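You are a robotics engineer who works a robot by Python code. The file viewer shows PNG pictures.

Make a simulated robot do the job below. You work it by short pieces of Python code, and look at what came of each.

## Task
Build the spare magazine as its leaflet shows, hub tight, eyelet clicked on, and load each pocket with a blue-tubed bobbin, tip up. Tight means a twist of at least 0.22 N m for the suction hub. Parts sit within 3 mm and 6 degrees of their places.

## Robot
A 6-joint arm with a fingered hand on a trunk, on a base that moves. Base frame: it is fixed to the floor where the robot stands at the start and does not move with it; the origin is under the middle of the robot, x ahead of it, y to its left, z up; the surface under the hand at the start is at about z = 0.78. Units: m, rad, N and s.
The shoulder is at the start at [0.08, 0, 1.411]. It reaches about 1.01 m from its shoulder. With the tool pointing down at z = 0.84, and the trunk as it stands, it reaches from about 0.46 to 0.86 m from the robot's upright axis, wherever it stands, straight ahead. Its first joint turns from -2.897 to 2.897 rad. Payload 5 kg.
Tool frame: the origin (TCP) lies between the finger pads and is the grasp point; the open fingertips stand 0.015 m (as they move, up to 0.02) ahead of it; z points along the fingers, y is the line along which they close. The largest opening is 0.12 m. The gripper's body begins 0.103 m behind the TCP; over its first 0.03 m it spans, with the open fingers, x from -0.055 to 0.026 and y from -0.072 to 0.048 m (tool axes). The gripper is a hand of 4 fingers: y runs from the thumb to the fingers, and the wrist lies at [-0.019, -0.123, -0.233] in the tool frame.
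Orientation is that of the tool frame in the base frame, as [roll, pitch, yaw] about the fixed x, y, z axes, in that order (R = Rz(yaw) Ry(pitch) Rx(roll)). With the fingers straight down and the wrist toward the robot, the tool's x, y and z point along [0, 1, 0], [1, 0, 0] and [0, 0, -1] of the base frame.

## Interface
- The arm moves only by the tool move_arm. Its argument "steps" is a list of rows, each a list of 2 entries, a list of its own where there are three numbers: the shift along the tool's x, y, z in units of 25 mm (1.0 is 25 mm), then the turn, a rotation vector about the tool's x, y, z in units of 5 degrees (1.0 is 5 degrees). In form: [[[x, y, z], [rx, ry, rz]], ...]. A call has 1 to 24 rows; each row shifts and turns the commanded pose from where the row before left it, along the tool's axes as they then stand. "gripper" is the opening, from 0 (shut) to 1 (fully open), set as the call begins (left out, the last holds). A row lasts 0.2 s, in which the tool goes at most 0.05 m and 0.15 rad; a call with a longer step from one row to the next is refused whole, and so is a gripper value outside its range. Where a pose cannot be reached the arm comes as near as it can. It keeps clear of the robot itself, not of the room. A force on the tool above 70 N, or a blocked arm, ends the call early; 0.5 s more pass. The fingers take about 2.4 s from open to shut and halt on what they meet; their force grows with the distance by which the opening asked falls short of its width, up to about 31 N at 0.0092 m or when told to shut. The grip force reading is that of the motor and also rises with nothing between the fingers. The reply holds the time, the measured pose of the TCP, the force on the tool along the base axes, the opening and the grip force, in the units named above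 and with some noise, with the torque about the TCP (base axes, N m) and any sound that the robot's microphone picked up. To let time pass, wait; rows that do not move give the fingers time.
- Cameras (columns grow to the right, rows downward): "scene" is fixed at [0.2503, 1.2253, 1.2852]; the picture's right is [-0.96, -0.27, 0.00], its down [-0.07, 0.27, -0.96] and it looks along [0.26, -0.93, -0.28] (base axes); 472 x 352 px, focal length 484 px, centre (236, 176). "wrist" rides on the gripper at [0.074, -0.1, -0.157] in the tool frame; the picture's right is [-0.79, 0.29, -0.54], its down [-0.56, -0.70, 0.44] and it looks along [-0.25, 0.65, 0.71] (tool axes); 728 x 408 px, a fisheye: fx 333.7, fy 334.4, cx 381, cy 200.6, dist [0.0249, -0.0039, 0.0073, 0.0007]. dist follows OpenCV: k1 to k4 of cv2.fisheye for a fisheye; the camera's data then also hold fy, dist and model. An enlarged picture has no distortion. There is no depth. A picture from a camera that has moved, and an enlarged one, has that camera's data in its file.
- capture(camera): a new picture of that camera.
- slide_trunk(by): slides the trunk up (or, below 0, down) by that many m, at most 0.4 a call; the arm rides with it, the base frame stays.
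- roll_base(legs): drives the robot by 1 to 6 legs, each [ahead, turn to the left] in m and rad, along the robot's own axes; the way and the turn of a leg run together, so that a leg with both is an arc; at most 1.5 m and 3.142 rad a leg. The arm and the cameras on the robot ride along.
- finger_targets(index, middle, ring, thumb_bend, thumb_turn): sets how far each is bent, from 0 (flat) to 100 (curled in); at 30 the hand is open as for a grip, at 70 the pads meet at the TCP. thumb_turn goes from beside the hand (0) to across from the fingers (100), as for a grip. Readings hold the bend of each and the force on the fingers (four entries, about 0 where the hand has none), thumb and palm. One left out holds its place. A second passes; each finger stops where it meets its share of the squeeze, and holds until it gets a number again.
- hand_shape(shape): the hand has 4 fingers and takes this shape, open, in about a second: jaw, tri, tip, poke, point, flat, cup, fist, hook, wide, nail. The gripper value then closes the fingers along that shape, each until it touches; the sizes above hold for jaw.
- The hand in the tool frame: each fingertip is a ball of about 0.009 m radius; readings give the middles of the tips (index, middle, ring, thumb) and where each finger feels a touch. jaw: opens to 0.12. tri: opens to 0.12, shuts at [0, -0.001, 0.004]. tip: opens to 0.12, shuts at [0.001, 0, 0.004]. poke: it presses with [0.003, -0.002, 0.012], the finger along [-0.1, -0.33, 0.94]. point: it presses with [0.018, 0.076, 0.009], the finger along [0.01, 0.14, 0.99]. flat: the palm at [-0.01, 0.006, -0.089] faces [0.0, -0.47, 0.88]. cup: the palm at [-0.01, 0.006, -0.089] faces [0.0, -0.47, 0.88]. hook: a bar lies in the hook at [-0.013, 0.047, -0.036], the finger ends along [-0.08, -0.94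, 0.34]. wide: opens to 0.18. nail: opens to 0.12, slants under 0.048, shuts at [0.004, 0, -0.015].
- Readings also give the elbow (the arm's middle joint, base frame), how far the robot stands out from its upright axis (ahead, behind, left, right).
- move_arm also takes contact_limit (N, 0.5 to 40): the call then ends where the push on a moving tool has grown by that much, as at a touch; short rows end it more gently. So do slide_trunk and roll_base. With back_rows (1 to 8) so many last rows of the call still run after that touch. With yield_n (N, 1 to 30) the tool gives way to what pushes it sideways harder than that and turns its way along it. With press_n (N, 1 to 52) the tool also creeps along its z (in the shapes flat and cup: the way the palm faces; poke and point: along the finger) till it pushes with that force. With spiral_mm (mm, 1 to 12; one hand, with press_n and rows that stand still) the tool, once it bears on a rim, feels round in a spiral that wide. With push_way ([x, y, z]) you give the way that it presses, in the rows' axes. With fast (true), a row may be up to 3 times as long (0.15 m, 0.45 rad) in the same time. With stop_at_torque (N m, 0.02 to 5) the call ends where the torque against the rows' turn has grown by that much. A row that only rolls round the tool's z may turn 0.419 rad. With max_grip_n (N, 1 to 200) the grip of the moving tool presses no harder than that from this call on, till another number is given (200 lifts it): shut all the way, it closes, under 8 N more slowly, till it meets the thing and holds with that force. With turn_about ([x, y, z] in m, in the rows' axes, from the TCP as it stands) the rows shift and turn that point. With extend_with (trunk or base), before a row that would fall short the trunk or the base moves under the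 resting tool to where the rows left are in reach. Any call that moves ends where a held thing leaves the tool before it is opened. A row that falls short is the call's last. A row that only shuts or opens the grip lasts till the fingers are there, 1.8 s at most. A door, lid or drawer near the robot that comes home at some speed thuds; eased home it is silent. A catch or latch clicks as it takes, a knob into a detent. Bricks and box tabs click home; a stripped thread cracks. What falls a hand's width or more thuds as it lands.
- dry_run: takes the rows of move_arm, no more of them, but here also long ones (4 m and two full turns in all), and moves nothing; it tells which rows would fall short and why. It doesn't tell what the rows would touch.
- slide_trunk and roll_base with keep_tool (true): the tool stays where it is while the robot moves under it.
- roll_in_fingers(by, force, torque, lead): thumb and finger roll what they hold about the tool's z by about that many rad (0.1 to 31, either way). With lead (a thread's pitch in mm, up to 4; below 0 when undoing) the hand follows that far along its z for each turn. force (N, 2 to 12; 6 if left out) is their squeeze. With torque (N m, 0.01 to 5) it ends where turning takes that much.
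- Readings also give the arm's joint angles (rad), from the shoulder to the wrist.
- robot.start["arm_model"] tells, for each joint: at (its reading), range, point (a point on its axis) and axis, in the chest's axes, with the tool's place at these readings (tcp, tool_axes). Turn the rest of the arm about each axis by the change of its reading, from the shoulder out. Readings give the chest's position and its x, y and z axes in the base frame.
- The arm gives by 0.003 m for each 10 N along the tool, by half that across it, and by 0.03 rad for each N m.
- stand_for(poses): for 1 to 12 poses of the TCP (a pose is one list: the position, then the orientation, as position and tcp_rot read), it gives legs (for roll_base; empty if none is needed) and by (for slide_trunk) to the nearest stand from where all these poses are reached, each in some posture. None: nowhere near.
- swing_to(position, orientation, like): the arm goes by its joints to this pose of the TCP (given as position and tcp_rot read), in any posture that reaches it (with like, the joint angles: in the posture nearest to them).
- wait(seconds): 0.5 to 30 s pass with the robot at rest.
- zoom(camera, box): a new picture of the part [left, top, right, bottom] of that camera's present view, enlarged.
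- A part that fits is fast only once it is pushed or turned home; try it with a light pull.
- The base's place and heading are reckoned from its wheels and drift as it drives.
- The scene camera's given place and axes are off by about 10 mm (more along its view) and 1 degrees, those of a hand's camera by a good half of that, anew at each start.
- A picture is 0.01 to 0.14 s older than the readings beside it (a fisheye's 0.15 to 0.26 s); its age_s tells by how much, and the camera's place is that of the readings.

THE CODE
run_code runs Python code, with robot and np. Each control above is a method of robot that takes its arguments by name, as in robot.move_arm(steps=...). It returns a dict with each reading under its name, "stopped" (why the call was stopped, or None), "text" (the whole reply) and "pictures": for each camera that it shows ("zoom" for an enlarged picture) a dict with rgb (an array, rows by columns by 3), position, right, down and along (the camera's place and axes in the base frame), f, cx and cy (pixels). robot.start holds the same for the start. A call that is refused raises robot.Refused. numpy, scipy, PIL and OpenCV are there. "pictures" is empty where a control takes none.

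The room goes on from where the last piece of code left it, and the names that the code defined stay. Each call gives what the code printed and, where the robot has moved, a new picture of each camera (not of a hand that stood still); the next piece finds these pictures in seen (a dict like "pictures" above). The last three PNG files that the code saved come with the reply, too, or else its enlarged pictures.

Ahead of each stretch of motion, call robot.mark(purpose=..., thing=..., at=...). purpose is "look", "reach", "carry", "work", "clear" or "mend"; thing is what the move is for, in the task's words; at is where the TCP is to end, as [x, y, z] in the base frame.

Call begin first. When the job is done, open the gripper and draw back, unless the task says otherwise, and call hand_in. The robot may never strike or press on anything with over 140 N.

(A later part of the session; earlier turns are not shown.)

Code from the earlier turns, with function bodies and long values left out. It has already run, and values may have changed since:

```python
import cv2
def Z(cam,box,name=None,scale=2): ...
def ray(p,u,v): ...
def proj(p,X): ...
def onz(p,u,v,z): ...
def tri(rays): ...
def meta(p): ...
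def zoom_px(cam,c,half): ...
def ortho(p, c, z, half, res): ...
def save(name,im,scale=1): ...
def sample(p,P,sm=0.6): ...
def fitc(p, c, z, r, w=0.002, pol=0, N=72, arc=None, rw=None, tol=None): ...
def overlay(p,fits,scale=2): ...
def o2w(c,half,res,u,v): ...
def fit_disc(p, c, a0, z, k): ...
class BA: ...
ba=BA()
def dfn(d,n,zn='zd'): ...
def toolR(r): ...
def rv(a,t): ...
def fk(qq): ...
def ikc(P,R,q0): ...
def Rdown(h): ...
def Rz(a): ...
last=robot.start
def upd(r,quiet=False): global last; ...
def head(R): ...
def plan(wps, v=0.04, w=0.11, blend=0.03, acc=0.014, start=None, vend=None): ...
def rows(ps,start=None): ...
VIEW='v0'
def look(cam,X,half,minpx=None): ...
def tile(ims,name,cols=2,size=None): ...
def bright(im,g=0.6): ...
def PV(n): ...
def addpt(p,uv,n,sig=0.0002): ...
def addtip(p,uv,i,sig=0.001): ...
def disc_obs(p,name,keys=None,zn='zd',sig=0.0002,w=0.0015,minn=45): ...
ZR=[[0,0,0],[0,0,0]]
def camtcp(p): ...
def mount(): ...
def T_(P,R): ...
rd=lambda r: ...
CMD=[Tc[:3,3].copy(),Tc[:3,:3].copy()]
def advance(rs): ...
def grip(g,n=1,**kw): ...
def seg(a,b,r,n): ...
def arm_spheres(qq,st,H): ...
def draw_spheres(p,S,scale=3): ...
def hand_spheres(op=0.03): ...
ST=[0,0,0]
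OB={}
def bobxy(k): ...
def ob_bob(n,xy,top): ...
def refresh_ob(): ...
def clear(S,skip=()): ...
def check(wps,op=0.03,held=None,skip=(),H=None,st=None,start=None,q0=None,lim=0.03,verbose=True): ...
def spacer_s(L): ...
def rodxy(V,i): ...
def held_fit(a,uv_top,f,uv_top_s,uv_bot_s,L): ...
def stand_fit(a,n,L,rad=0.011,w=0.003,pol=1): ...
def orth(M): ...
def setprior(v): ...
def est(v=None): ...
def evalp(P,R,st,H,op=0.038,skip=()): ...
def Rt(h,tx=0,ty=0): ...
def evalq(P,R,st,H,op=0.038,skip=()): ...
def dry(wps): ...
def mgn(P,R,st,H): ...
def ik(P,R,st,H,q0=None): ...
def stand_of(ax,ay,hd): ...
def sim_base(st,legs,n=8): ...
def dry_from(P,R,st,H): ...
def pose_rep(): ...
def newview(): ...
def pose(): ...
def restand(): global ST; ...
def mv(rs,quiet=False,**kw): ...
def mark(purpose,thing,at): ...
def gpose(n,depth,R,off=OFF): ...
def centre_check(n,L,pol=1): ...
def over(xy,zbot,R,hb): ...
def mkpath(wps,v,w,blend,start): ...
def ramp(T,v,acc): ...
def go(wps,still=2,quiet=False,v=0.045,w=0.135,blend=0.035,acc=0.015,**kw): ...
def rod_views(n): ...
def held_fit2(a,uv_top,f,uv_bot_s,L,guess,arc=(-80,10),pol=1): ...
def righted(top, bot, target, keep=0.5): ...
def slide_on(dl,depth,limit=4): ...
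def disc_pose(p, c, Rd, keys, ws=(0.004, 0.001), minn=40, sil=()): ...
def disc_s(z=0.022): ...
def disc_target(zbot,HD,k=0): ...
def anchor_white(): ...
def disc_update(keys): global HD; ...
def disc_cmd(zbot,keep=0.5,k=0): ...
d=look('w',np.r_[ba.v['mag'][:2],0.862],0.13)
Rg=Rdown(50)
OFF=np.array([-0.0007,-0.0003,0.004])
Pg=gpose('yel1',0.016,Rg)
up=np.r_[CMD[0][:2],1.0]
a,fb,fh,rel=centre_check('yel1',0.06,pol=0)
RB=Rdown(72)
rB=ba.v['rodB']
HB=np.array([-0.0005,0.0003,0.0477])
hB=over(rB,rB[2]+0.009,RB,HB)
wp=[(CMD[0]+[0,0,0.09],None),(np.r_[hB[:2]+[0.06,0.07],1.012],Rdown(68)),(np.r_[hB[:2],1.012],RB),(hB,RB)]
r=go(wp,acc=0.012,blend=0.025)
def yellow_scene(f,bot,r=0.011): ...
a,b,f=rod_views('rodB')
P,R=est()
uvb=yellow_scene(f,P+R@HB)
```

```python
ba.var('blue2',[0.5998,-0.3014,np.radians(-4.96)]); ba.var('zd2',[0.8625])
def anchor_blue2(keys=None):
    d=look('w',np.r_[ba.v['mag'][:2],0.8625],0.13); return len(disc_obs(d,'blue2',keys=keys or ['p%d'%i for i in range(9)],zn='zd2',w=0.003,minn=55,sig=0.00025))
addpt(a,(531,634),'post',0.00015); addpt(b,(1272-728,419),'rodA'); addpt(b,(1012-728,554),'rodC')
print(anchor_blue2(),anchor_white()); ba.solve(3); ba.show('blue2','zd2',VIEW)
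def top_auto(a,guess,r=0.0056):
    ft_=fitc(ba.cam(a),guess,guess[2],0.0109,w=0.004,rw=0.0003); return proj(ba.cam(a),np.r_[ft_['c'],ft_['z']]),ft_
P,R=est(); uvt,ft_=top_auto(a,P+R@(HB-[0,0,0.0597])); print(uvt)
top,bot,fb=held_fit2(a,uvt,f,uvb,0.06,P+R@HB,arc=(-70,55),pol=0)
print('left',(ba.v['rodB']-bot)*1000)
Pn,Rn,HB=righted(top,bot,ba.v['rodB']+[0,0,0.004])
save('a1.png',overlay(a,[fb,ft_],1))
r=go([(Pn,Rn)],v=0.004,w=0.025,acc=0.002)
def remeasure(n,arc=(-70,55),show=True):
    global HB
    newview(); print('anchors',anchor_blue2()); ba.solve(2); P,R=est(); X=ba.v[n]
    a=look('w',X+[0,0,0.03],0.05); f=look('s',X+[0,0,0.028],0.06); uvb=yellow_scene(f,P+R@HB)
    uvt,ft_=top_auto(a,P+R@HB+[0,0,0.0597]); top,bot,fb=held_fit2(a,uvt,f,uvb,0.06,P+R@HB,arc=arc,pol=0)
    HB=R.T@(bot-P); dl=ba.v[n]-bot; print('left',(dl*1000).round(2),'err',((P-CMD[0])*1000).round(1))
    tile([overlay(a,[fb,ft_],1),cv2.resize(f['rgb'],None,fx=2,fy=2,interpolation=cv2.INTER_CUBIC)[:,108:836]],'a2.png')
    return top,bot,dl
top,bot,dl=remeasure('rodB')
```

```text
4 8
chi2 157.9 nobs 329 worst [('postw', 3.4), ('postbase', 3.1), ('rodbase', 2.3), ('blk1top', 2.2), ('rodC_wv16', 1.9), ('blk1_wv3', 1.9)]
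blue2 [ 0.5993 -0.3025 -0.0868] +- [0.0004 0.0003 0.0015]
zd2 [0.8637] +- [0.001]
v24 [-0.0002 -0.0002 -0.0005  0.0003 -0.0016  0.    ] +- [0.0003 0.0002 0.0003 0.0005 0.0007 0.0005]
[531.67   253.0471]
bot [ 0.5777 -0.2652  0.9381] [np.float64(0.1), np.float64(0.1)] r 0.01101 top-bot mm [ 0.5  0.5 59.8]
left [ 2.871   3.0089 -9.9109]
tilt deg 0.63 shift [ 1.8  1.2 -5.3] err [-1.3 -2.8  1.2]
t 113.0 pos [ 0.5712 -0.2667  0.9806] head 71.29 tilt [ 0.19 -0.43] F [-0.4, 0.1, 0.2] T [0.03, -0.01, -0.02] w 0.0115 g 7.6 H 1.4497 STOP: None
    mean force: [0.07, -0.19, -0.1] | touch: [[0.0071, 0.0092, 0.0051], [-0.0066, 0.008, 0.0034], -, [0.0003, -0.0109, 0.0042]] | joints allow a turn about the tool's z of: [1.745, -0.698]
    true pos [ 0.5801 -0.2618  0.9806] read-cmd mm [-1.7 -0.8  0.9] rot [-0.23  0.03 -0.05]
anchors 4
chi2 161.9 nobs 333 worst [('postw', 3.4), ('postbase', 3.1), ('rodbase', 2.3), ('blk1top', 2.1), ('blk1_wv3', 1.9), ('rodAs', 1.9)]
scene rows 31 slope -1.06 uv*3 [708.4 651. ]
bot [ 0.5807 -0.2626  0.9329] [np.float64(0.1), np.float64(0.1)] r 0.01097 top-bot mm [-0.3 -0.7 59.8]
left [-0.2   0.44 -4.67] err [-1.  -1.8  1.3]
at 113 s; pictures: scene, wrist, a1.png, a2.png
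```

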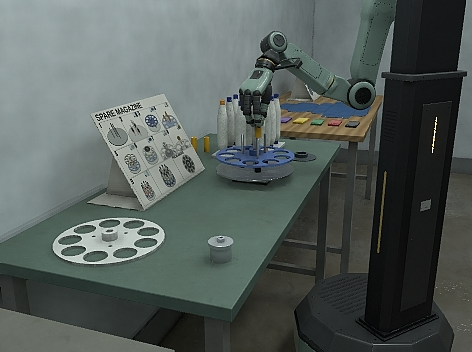

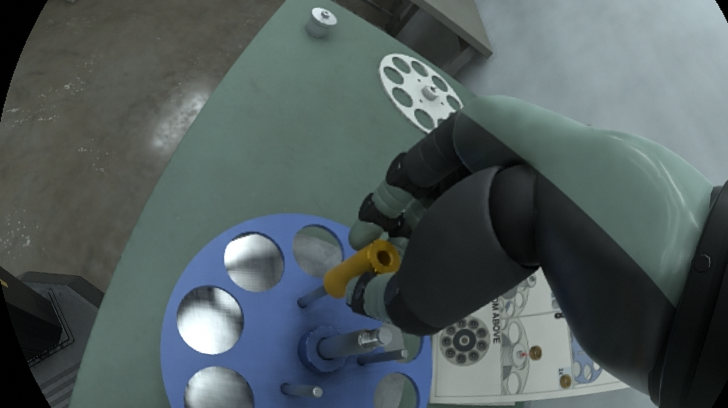

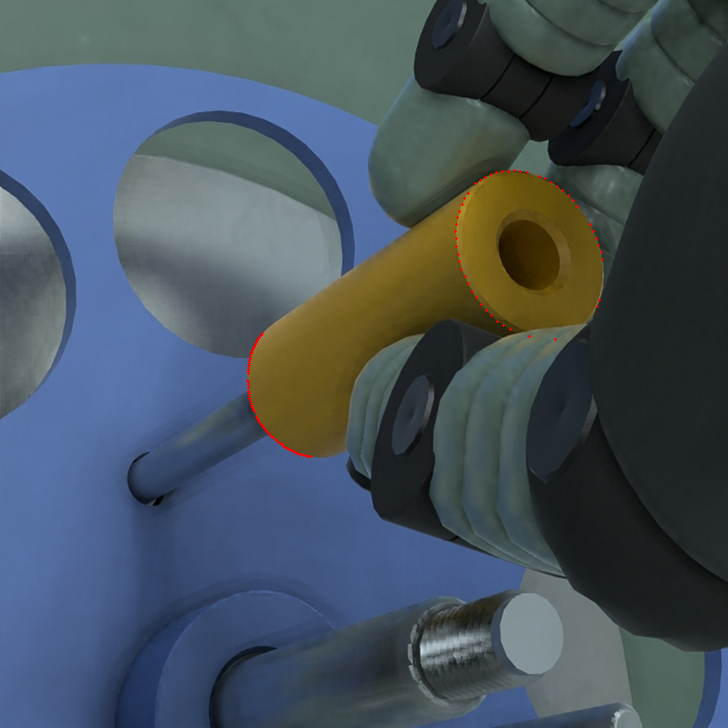

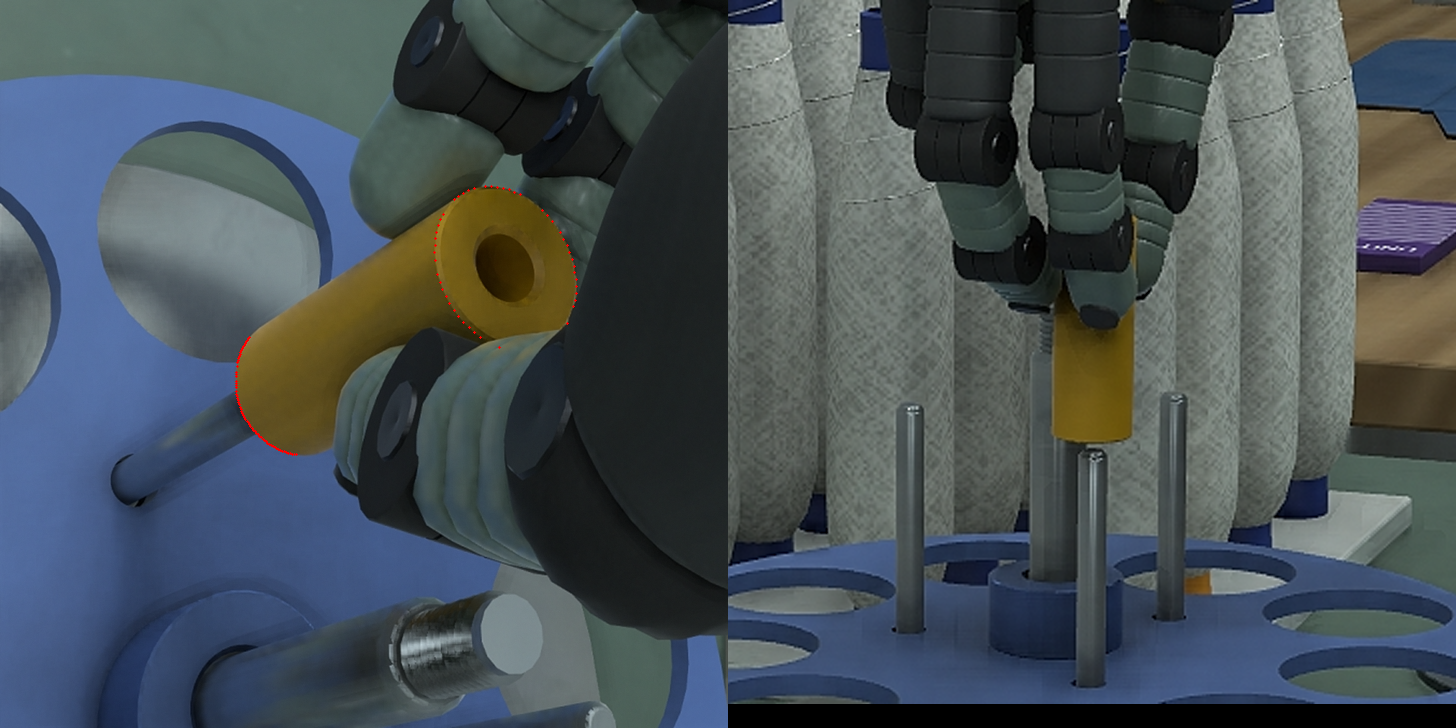

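```python
r=slide_on(dl*[0.5,0.5,1],0.062)
if not r['stopped']:
    mark('clear','yellow spacer',np.r_[CMD[0][:2],1.0]); grip(0.27,1)
OB['yB']=[(*ba.v['rodB'][:2],0.86,0.923,0.011)]
V=ba.v; H=last['chest position'][2]
for n in('yel2','yel3'): OB[n]=[(*V[n][:2],0.78,V[n][2],0.011)]
for n,skip in(('yel2',('yel2',)),('yel3',('yel2','yel3'))):
    res=[(evalq(gpose(n,0.016,Rt(h,0,ty)),Rt(h,0,ty),ST,H,skip=skip),h,ty) for h in(-50,-55,-60,-65,-70,-75,-80,-85) for ty in(0,-4,-7,-10)]
    for x in sorted([x for x in res if x[0][1]>0.2],key=lambda x:-x[0][0])[:7]: print(n,x[1:],round(x[0][0]*1000),round(x[0][1],2),x[0][2], 'A',round(mgn(np.r_[V['rodA'][:2],1.01],Rt(48,0,x[2]),ST,H),2),'C',[round(mgn(np.r_[V['rodC'][:2],1.0],Rt(h,0,x[2]),ST,H),2) for h in(-20,-10)])
```

```text
t 116.3 pos [ 0.5727 -0.2658  0.9147] head 71.17 tilt [ 0.19 -0.43] F [-1.0, -1.1, 0.5] T [-0.03, 0.03, 0.0] w 0.0124 g 7.2 H 1.4497 STOP: None
    touch: [[0.0071, 0.009, 0.0048], [-0.0073, 0.0079, 0.0041], -, [-0.0002, -0.0109, 0.0043]] | joints allow a turn about the tool's z of: [2.094, -0.873]
    true pos [ 0.5817 -0.261   0.9147] read-cmd mm [-0.  -0.2  1.7] rot [-0.23  0.03 -0.16]
[[0.0111, 0.0145, 0.0051], [-0.012, 0.0118, 0.0041], [-0.0324, -0.0047, -0.0785], [0.0003, -0.0192, 0.0044]]
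t 117.8 pos [ 0.5732 -0.2654  0.9146] head 71.29 tilt [ 0.19 -0.43] F [0.4, 0.3, -0.2] T [0.01, -0.02, 0.02] w 0.0309 g 0.2 H 1.4497 STOP: None
    mean force: [-0.38, -0.28, -0.01] | joints allow a turn about the tool's z of: [2.094, -0.873]
    true pos [ 0.5822 -0.2606  0.9146] read-cmd mm [0.5 0.2 1.6] rot [-0.23  0.03 -0.05]
yel2 (-65, 0) 31 0.63 wall A 0.31 C [np.float64(0.11), np.float64(0.2)]
yel2 (-70, 0) 29 0.52 wall A 0.31 C [np.float64(0.11), np.float64(0.2)]
yel2 (-65, -4) 29 0.44 wall A 0.33 C [np.float64(0.06), np.float64(0.15)]
yel2 (-60, 0) 28 0.72 wall A 0.31 C [np.float64(0.11), np.float64(0.2)]
yel2 (-60, -4) 26 0.58 wall A 0.33 C [np.float64(0.06), np.float64(0.15)]
yel2 (-55, 0) 26 0.79 wall A 0.31 C [np.float64(0.11), np.float64(0.2)]
yel2 (-60, -7) 24 0.42 wall A 0.35 C [np.float64(0.03), np.float64(0.12)]
yel3 (-75, -10) 26 0.49 bob00 A 0.34 C [np.float64(-0.0), np.float64(0.09)]
yel3 (-80, -7) 23 0.51 bob00 A 0.35 C [np.float64(0.03), np.float64(0.12)]
yel3 (-85, -7) 21 0.31 wall A 0.35 C [np.float64(0.03), np.float64(0.12)]
yel3 (-70, -10) 21 0.62 bob00 A 0.34 C [np.float64(-0.0), np.float64(0.09)]
yel3 (-85, -4) 19 0.54 bob10 A 0.33 C [np.float64(0.06), np.float64(0.15)]
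yel3 (-75, -7) 18 0.6 bob00 A 0.35 C [np.float64(0.03), np.float64(0.12)]
yel3 (-65, -10) 17 0.63 bob00 A 0.34 C [np.float64(-0.0), np.float64(0.09)]
at 118 s; pictures: scene, wrist
```

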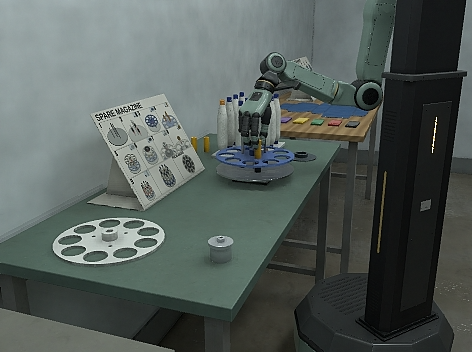

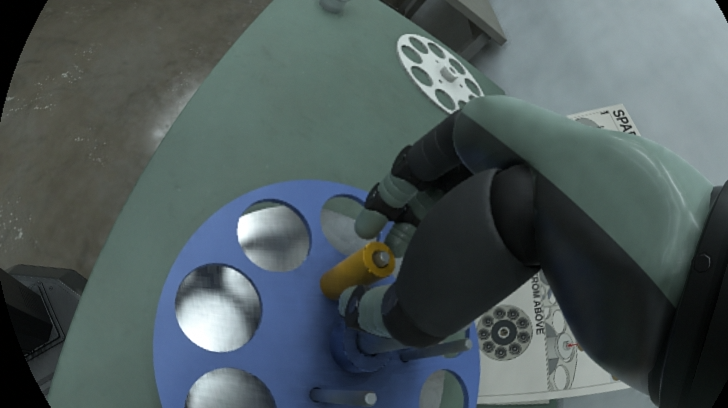

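```python
Rg=Rdown(-66); Pg=gpose('yel2',0.016,Rg)
up=np.r_[CMD[0][:2],1.005]
wp=[(up,None),((0.70,-0.35,1.015),Rdown(15)),((0.86,-0.52,1.0),Rdown(-52)),(Pg+[0,0,0.10],Rg),(Pg,Rg)]
qq,best,e,mg=check(wp,0.038,lim=0.05)
if e<1e-3 and mg>0.05 and min(best[k] for k in best if k[:3] in('bob','wal','lea'))>0.02:
    mark('reach','yellow spacer',Pg)
    r=go(wp,acc=0.013,blend=0.035,gripper=0.33)
    newview(); a,fb,fh,rel=centre_check('yel2',0.06,pol=0)
    f=look('s',[0.86,-0.56,0.95],0.15)
    tile([overlay(a,[fb,fh],1),cv2.resize(f['rgb'],None,fx=1.54,fy=1.54)],'a1.png')
```

```text
ik err 0.0000 margin 0.26 q_end [-0.87  0.72  0.    0.65 -0.65 -1.21  1.43] {'yB': 4, 'yel2': 6, 'post': 10, 'rodB': 11, 'yel3': 24, 'rodC': 27, 'bluedisc': 27, 'table': 31, 'wall': 32, 'bob00': 40, 'rodA': 46}
t 124.6 pos [ 0.9047 -0.5923  0.8301] head -66.51 tilt [0.17 0.13] F [-0.6, 0.5, -0.4] T [0.01, 0.04, 0.0] w 0.0398 g 0.0 H 1.4497 STOP: None
    mean force: [0.38, -0.15, -0.17] | joints allow a turn about the tool's z of: [0.175, -1.92]
    true pos [ 0.9174 -0.5836  0.8301] read-cmd mm [-0.6  0.7  1.2] rot [0.16 0.14 0.15]
bottom [ 0.9167 -0.5844] 0.01101 top [ 0.9168 -0.584 ] 0.01096 model [ 0.9171 -0.5847  0.8409]
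axis in tool [-0.3 -0.1  4. ] contact below top 14.7 est-cmd [-0.8  0.1  1.3]
at 125 s; pictures: scene, wrist, a1.png
```

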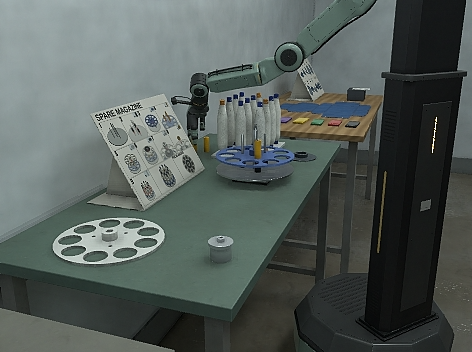

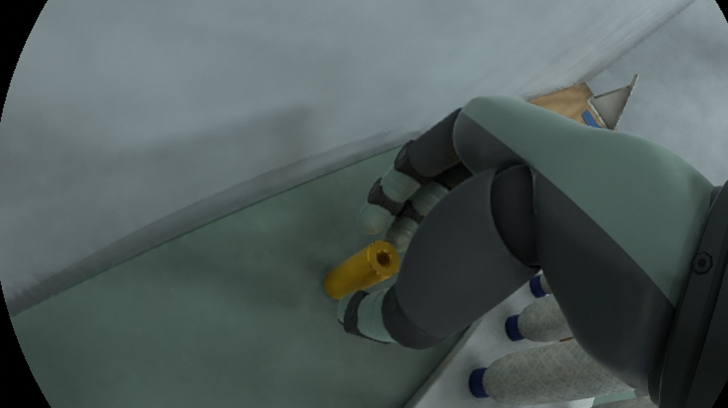

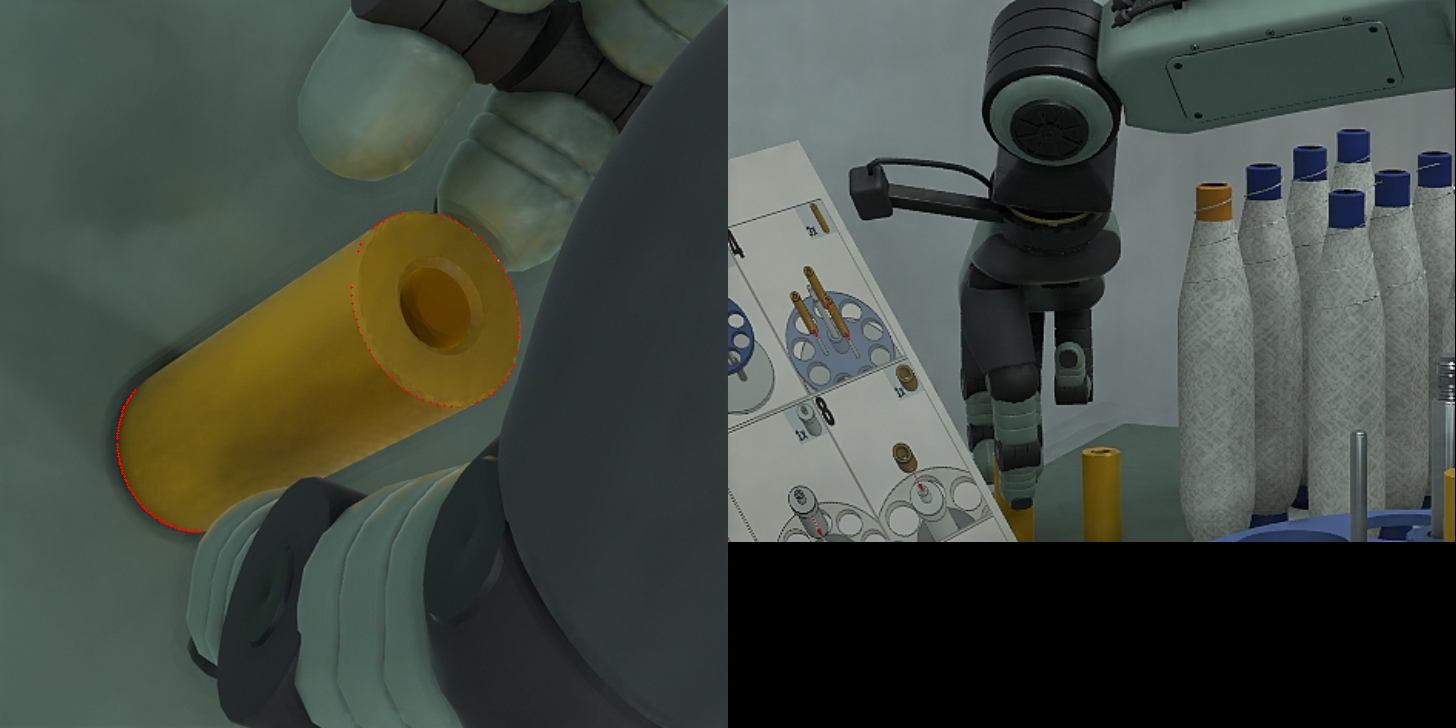

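```python
r=grip(0.0,7,max_grip_n=7.5); print(r['fingertips'])
del OB['yel2']
RC=Rdown(-14); rC=ba.v['rodC']; HB=np.array([-0.0003,0.0,0.049]); hC=over(rC,rC[2]+0.009,RC,HB)
wp=[(CMD[0]+[0,0,0.10],None),((0.85,-0.47,1.0),Rdown(-45)),((0.66,-0.40,1.006),Rdown(-14)),(np.r_[hC[:2]+[0.012,-0.02],1.006],RC),(np.r_[hC[:2],1.002],RC),(hC,RC)]
qq,best,e,mg=check(wp,0.013,spacer_s(0.06),lim=0.045); check(wp+[(hC-[0,0,0.076],RC)],0.033)
if e<1e-3 and mg>0.05 and min(best[k] for k in best if k[:3] in('bob','wal','lea'))>0.02:
    mark('carry','yellow spacer',hC-[0,0,0.075])
    r=go(wp,acc=0.012,blend=0.03,v=0.04)
    top,bot,dl=remeasure('rodC')
```

```text
t 127.1 pos [ 0.9047 -0.5922  0.83  ] head -66.51 tilt [0.17 0.13] F [0.2, 1.0, 1.0] T [-0.01, 0.01, 0.04] w 0.0129 g 5.2 H 1.4497 STOP: None
    mean force: [-0.03, 0.19, 0.26] | touch: [[0.0069, 0.0095, 0.0048], [-0.0062, 0.0085, 0.0046], -, [-0.0006, -0.0103, 0.0034]] | joints allow a turn about the tool's z of: [0.175, -1.92]
    true pos [ 0.9174 -0.5835  0.83  ] read-cmd mm [-0.6  0.8  1.1] rot [0.16 0.14 0.15]
[[0.0117, 0.0151, 0.0051], [-0.0117, 0.0151, 0.0059], [-0.0322, -0.0065, -0.0748], [0.0005, -0.0176, 0.004]]
ik err 0.0001 margin 0.16 q_end [-1.54 -0.07  0.    2.31 -0.55 -1.81  0.75] {'table': 10, 'rodC': 10, 'post': 15, 'yel3': 21, 'wall': 36, 'bob00': 42}
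ik err 0.0001 margin 0.16 q_end [-1.54 -0.16  0.    2.14 -0.53 -1.59  0.88] {'rodC': 11, 'post': 12, 'bluedisc': 14, 'yel3': 27, 'rodA': 28}
t 131.2 pos [ 0.5632 -0.3433  0.987 ] head -14.83 tilt [-0.34  0.07] F [0.2, -0.5, -1.0] T [-0.03, -0.02, 0.0] w 0.0141 g 5.0 H 1.4497 STOP: None
    mean force: [-0.62, -0.06, 0.08] | touch: [[0.007, 0.0097, 0.0048], [-0.0063, 0.0092, 0.0038], -, [0.0003, -0.0103, 0.0042]] | joints allow a turn about the tool's z of: [0.349, -1.92]
    true pos [ 0.5731 -0.3386  0.987 ] read-cmd mm [-1.1 -0.8  0.7] rot [-0.34  0.06 -0.17]
anchors 5
chi2 162.9 nobs 338 worst [('postw', 3.4), ('postbase', 3.1), ('rodbase', 2.3), ('blk1top', 2.2), ('blk1_wv3', 1.9), ('rodAs', 1.9)]
scene rows 30 slope 1.75 uv*3 [719.4 653.9]
bot [ 0.5724 -0.3401  0.9327] [np.float64(0.1), np.float64(0.1)] r 0.01092 top-bot mm [ 0.3  0.2 59.8]
left [ 1.77  2.03 -4.48] err [-0.9 -1.8  1.3]
at 131 s; pictures: scene, wrist, a2.png
```

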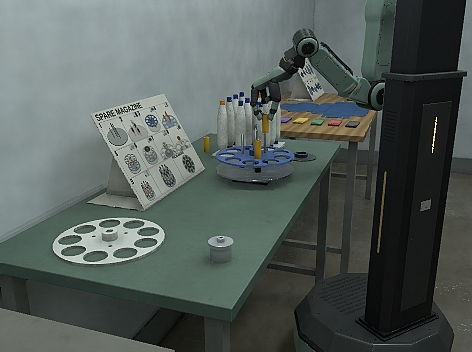

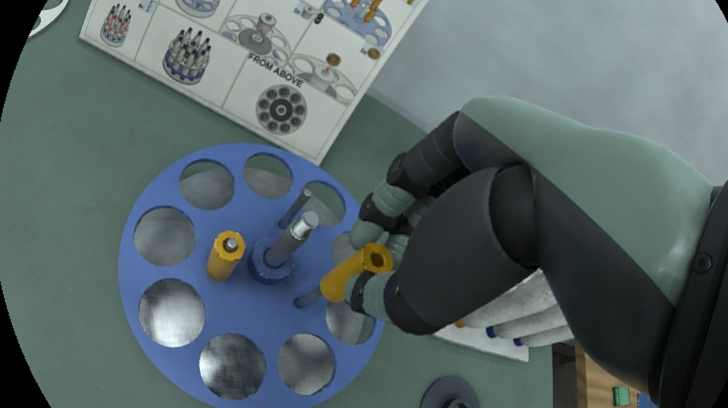

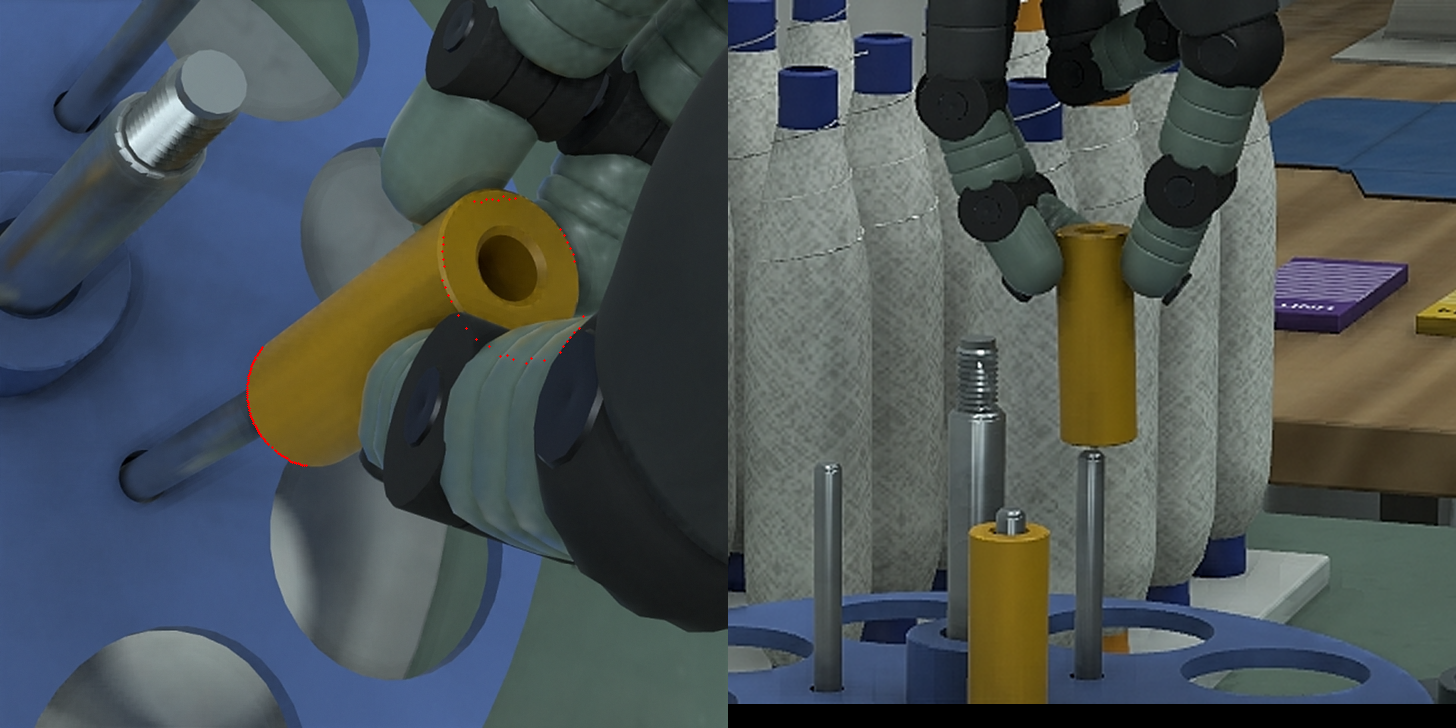

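```python
X=ba.v['rodC']; a=look('w',X+[0,0,0.03],0.05); f=look('s',X+[0,0,0.028],0.06); P,R=est()
uvb=yellow_scene(f,P+R@HB); top,bot,fb=held_fit2(a,(509,263),f,uvb,0.06,P+R@HB,arc=(-70,55),pol=0)
top2,e=tri([ray(a,509,263),ray(f,237.5,115.5)]); print(top,top2,e, last['finger forces'],last['grasp_force'])
Pn,Rn,HB=righted((top+top2)/2,bot,ba.v['rodC']+[0,0,0.003],keep=0.6)
r=go([(Pn,Rn)],v=0.004,w=0.025,acc=0.002)
def top_auto(a,guess):
    a=ba.cam(a); az=np.degrees(np.arctan2(*(a['position']-guess)[1::-1]))
    ft_=fitc(a,guess,guess[2],0.0109,w=0.0025,rw=0.0002,arc=(az+150,az+375)); return proj(a,np.r_[ft_['c'],ft_['z']]),ft_
top,bot,dl=remeasure('rodC')
```

```text
scene rows 30 slope 1.49 uv*3 [719.1 657.5]
bot [ 0.5726 -0.3404  0.932 ] [np.float64(0.2), np.float64(0.2)] r 0.01095 top-bot mm [ 2.3  1.1 59.8]
[ 0.5748 -0.3393  0.9918] [ 0.5745 -0.3393  0.9918] [np.float64(0.2), np.float64(0.2)] [3.0, 3.2, 0.0, 0.0, 4.9, 0.0] 5.0
tilt deg 2.29 shift [-0.7  0.6 -0.2] err [-0.9 -1.8  1.3]
t 132.5 pos [ 0.5632 -0.3418  0.9859] head -14.81 tilt [ 0.73 -1.95] F [0.0, -0.3, -0.6] T [-0.01, -0.01, -0.02] w 0.014 g 5.1 H 1.4497 STOP: None
    mean force: [0.05, 0.29, -0.86] | touch: [[0.0076, 0.0097, 0.0051], [-0.0067, 0.0094, 0.0037], -, [-0.0002, -0.01, 0.0024]] | joints allow a turn about the tool's z of: [0.349, -1.92]
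    true pos [ 0.5731 -0.3373  0.9859] read-cmd mm [-0.3 -0.1 -0.2] rot [-0.29  0.1  -0.12]
anchors 6
chi2 164.8 nobs 344 worst [('postw', 3.4), ('postbase', 3.1), ('rodbase', 2.3), ('blk1top', 2.2), ('blk1_wv3', 1.9), ('rodAs', 1.9)]
scene rows 29 slope -0.83 uv*3 [705.9 661.1]
bot [ 0.5745 -0.3383  0.9316] [np.float64(0.0), np.float64(0.0)] r 0.01095 top-bot mm [-0.2  0.2 59.8]
left [-0.4   0.19 -3.35] err [ 0.2 -1.2  0.7]
at 133 s; pictures: scene, wrist, a2.png
```

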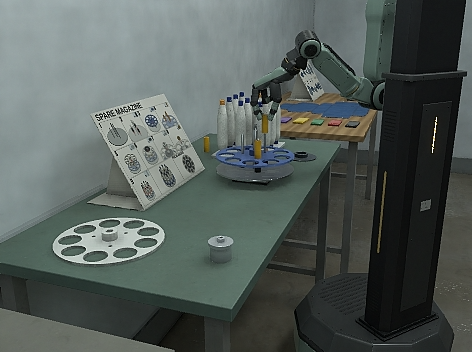

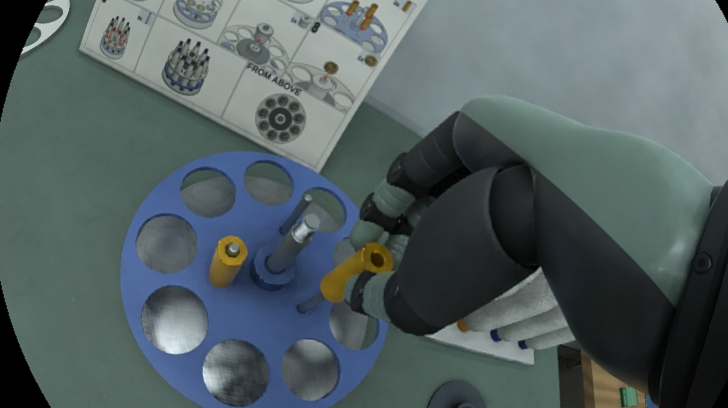

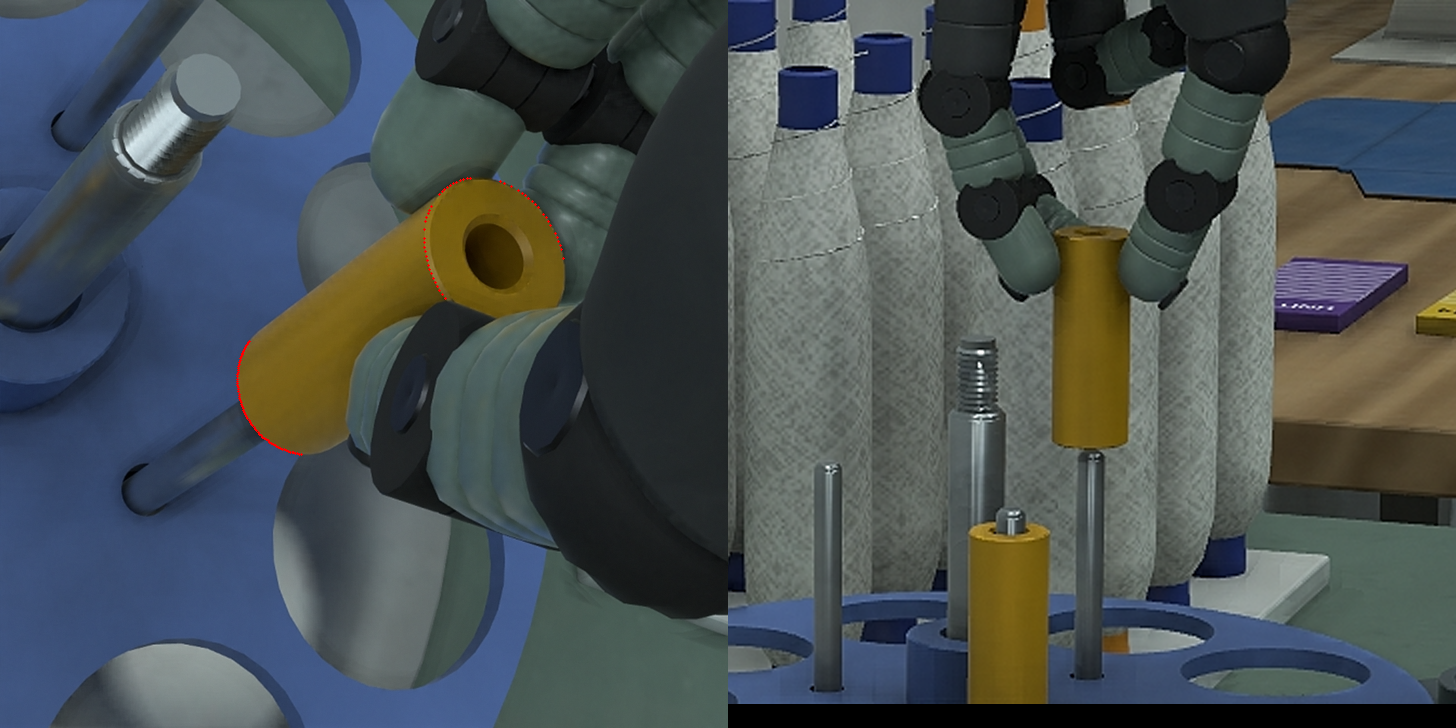

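```python
r=slide_on(dl*[0.5,0.5,1],0.062)
assert not r['stopped']
mark('clear','yellow spacer',np.r_[CMD[0][:2],1.0]); grip(0.27,1)
OB['yC']=[(*ba.v['rodC'][:2],0.86,0.923,0.011)]
Rg=Rt(-78,0,-8); Pg=gpose('yel3',0.017,Rg)
up=np.r_[CMD[0][:2],0.99]
wp=[(up,None),((0.66,-0.385,1.0),Rdown(-15)),((0.84,-0.49,0.99),Rt(-55,0,-4)),(Pg+[0.008,0.01,0.11],Rg),(Pg+[0,0,0.04],Rg),(Pg,Rg)]
qq,best,e,mg=check(wp,0.038,lim=0.05)
print(robot.dry_run(steps=rows([(np.array(p),CMD[1] if R is None else R) for p,R in wp],CMD))['text'].split('\n')[0])
```

```text
t 135.9 pos [ 0.5629 -0.3418  0.9217] head -14.80 tilt [ 0.76 -1.84] F [-1.4, -0.2, 0.2] T [0.01, 0.02, 0.0] w 0.0145 g 4.9 H 1.4497 STOP: None
    touch: [[0.0064, 0.0098, 0.0035], [-0.006, 0.0095, 0.0041], -, [-0.0005, -0.0102, 0.003]] | joints allow a turn about the tool's z of: [0.698, -2.269]
    true pos [ 0.5728 -0.3373  0.9217] read-cmd mm [-0.4 -0.2  1. ] rot [-0.26  0.21 -0.12]
[[0.0118, 0.0148, 0.005], [-0.0106, 0.0141, 0.0048], [-0.0327, -0.005, -0.077], [0.0001, -0.0183, 0.0031]]
t 137.4 pos [ 0.5631 -0.3416  0.9219] head -14.81 tilt [ 0.73 -1.95] F [1.0, -0.4, 0.4] T [0.02, -0.03, 0.01] w 0.0318 g 0.0 H 1.4497 STOP: None
    mean force: [-0.33, -0.02, 0.1] | joints allow a turn about the tool's z of: [0.698, -2.269]
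    true pos [ 0.573  -0.3371  0.9219] read-cmd mm [-0.2  0.   1.2] rot [-0.29  0.1  -0.12]
ik err 0.0000 margin 0.23 q_end [-0.87  0.77  0.    0.54 -0.67 -1.4   1.55] {'yel3': 6, 'yC': 7, 'post': 12, 'rodC': 14, 'bob00': 23, 'table': 29, 'wall': 30, 'bob10': 30, 'rodA': 32, 'bluedisc': 34}
every row is in reach
at 137 s; pictures: scene, wrist
```

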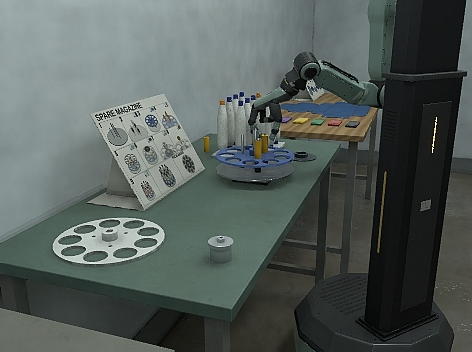

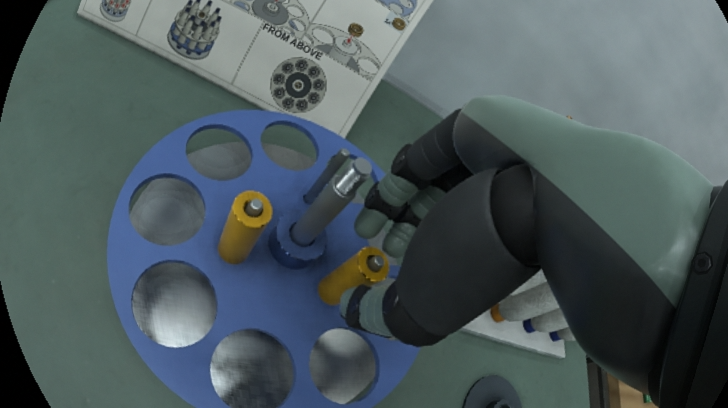

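```python
mark('reach','yellow spacer',Pg)
r=go(wp,acc=0.008,blend=0.03,v=0.04,gripper=0.33)
newview(); a,fb,fh,rel=centre_check('yel3',0.06,pol=0)
f=look('s',[0.84,-0.56,0.95],0.15)
tile([overlay(a,[fb,fh],1),cv2.resize(f['rgb'],None,fx=1.54,fy=1.54)],'a1.png')
```

```text
t 142.1 pos [ 0.8586 -0.6079  0.8289] head -78.53 tilt [-1.65  7.67] F [-0.4, -0.1, 0.4] T [0.01, -0.02, 0.0] w 0.038 g 0.1 H 1.4497 STOP: None
    mean force: [0.32, 0.05, -0.33] | joints allow a turn about the tool's z of: [0.0, -2.269]
    true pos [ 0.8716 -0.5999  0.8289] read-cmd mm [ 0.3 -0.5  1.3] rot [-0.06 -0.17  0.14]
bottom [ 0.868  -0.5998] 0.01099 top [ 0.8683 -0.5994] 0.01095 model [ 0.8698 -0.5998  0.8408]
axis in tool [-2.7 -1.7  4.4] contact below top 16.4 est-cmd [ 0.4 -1.1  0.8]
at 142 s; pictures: scene, wrist, a1.png
```

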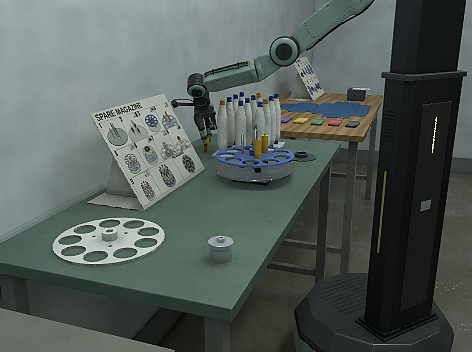

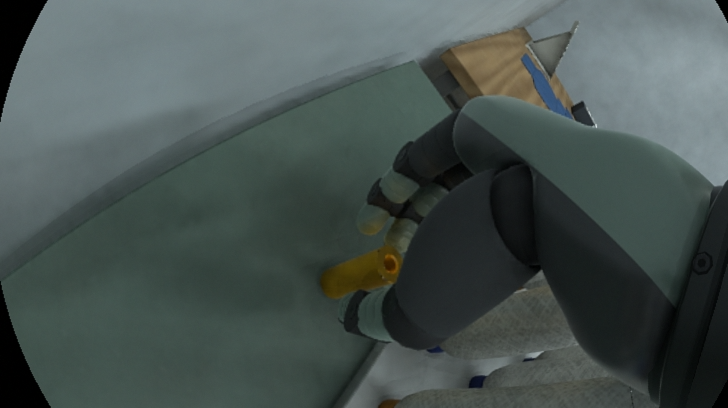

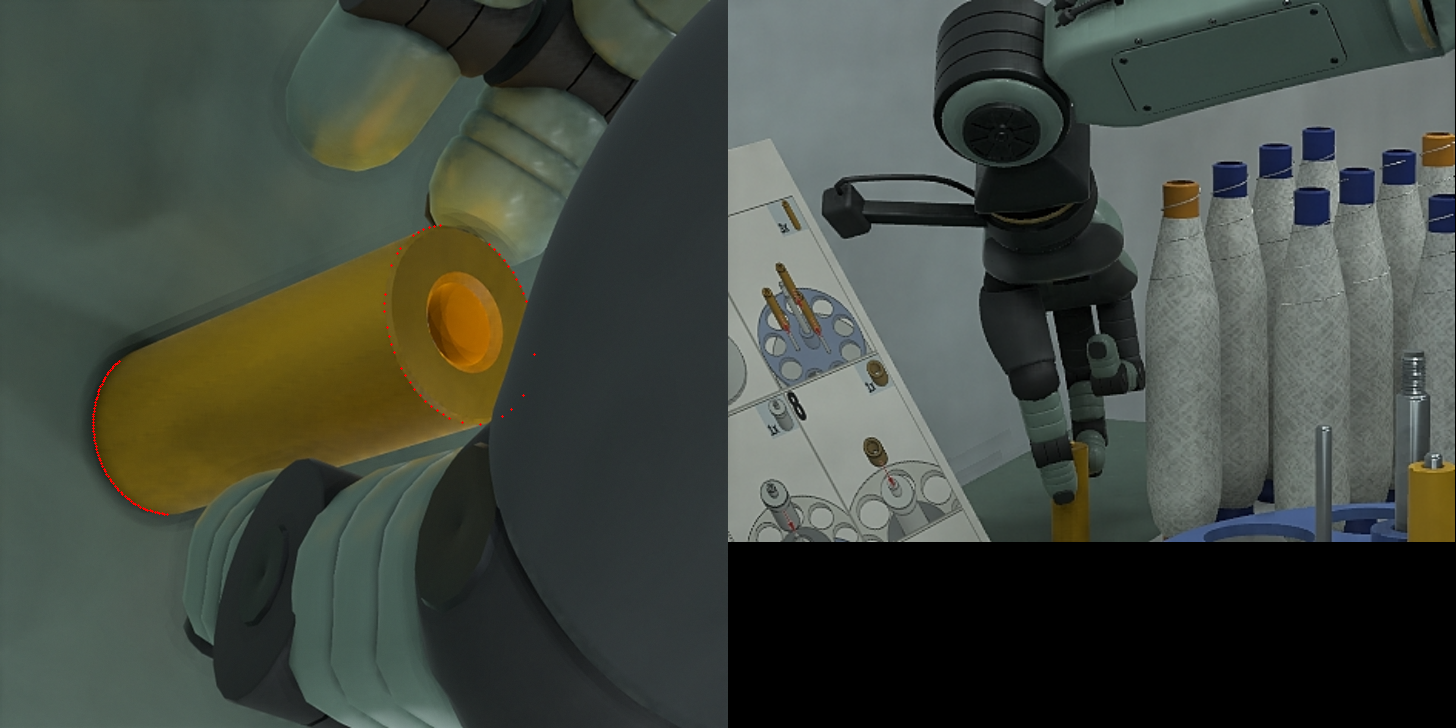

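```python
r=mv([[[-0.0018/0.025,-0.0012/0.025,0],[0,0,0]]]+[ZR]*7,gripper=0.0,max_grip_n=7.9); print(r['fingertips'])
del OB['yel3']
RA=Rt(48,0,-8); rA=ba.v['rodA']; HB=OFF+Rg.T@np.array([0,0,-0.0435]); hA=over(rA,rA[2]+0.011,RA,HB)
held=np.array(seg(OFF,OFF+Rg.T@[0,0,-0.033],0.011,4))
wp=[(CMD[0]+[0.006,0.008,0.10],None),((0.85,-0.48,0.995),Rt(-50,0,-8)),((0.72,-0.35,1.005),Rt(25,0,-8)),(np.r_[hA[:2],1.004],RA),(hA,RA)]
qq,best,e,mg=check(wp,0.013,held,lim=0.045); check(wp+[(hA-[0,0,0.076],RA)],0.033)
for h in(55,65): RR=Rt(h,0,-8); print(h); check([(over(rA,0.864,RR,HB),RR)],0.033,start=(over(rA,0.94,RR,HB),RR),q0=ik(hA,RR,ST,1.45)[0])
```

```text
t 144.2 pos [ 0.8582 -0.6062  0.8279] head -78.53 tilt [-1.65  7.67] F [-0.3, -0.7, -1.0] T [0.0, 0.01, -0.03] w 0.0136 g 7.4 H 1.4497 STOP: None
    mean force: [-0.03, -0.16, 0.3] | touch: [[0.0075, 0.0086, 0.0061], [-0.0069, 0.0091, 0.004], -, [-0.0001, -0.0099, 0.0036]] | joints allow a turn about the tool's z of: [0.0, -2.269]
    true pos [ 0.8712 -0.5982  0.8279] read-cmd mm [1.9 0.4 0. ] rot [-0.06 -0.17  0.14]
[[0.0128, 0.0128, 0.0044], [-0.0105, 0.0166, 0.0032], [-0.0329, -0.0082, -0.0737], [-0.0001, -0.0184, 0.0029]]
ik err 0.0001 margin 0.25 q_end [-1.21  0.05  0.    2.18  0.14 -1.58 -0.41] {'table': 9, 'rodA': 10, 'post': 22, 'bob00': 25, 'bob10': 30, 'wall': 33}
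ik err 0.0001 margin 0.25 q_end [-1.21 -0.03  0.    2.02  0.14 -1.35 -0.44] {'post': 4, 'rodA': 10, 'bluedisc': 18, 'yC': 19, 'bob00': 25, 'rodC': 25, 'bob10': 30}
55
ik err 0.0001 margin 0.42 q_end [-1.17 -0.02  0.    2.01  0.24 -1.37 -0.59] {'post': 9, 'rodA': 10, 'bluedisc': 20, 'yC': 22, 'rodC': 28}
65
ik err 0.0001 margin 0.39 q_end [-1.12  0.01  0.    1.98  0.36 -1.43 -0.79] {'rodA': 10, 'post': 16, 'bluedisc': 23, 'yC': 27}
at 144 s; pictures: scene, wrist
```

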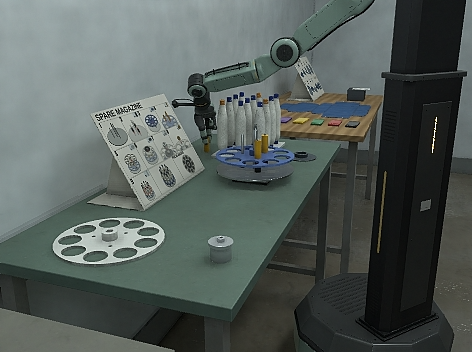

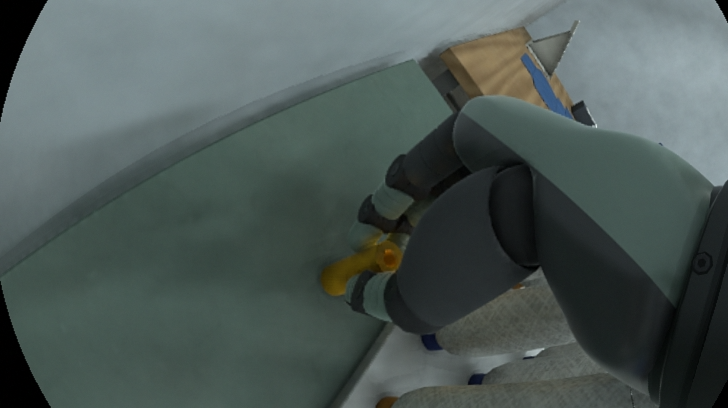

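```python
RA=Rt(62,0,-8); hA=over(rA,rA[2]+0.012,RA,HB)
wp=[(CMD[0]+[0.006,0.008,0.10],None),((0.85,-0.48,0.995),Rt(-50,0,-8)),((0.72,-0.35,1.005),Rt(35,0,-8)),(np.r_[hA[:2],1.005],RA),(hA,RA)]
qq,best,e,mg=check(wp,0.013,held,lim=0.045)
assert e<1e-3 and mg>0.05 and min(best[k] for k in best if k[:3] in('bob','wal','lea'))>0.02
mark('carry','yellow spacer',hA-[0,0,0.077])
r=go(wp,acc=0.011,blend=0.03,v=0.04)
top,bot,dl=remeasure('rodA')
```

```text
ik err 0.0001 margin 0.25 q_end [-1.14  0.08  0.    2.14  0.33 -1.63 -0.66] {'table': 9, 'rodA': 11, 'bob00': 25, 'post': 25, 'bob10': 30, 'wall': 33}
t 150.8 pos [ 0.6326 -0.3107  0.9891] head 61.25 tilt [-3.83 -6.79] F [0.1, -0.3, 0.2] T [0.02, 0.02, 0.0] w 0.0134 g 7.9 H 1.4497 STOP: None
    mean force: [0.08, -0.11, -0.36] | touch: [[0.0078, 0.0076, 0.0046], [-0.0062, 0.0098, 0.0043], -, [0.0002, -0.0094, 0.003]] | joints allow a turn about the tool's z of: [1.92, -0.698]
    true pos [ 0.6421 -0.3054  0.9891] read-cmd mm [-0.1 -0.5  1.4] rot [ 0.02  0.23 -0.08]
anchors 6
chi2 172.7 nobs 350 worst [('blue2p5wv30', 3.8), ('postw', 3.4), ('postbase', 3.1), ('rodbase', 2.3), ('blk1top', 2.2), ('blk1_wv3', 1.9)]
scene rows 30 slope -0.4 uv*3 [701.8 606.7]
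bot [ 0.6445 -0.3061  0.9416] [np.float64(0.2), np.float64(0.2)] r 0.01088 top-bot mm [-0.8  1.3 59.8]
left [ -1.41   0.31 -13.47] err [0.1 0.  1.6]
at 151 s; pictures: scene, wrist, a2.png
```

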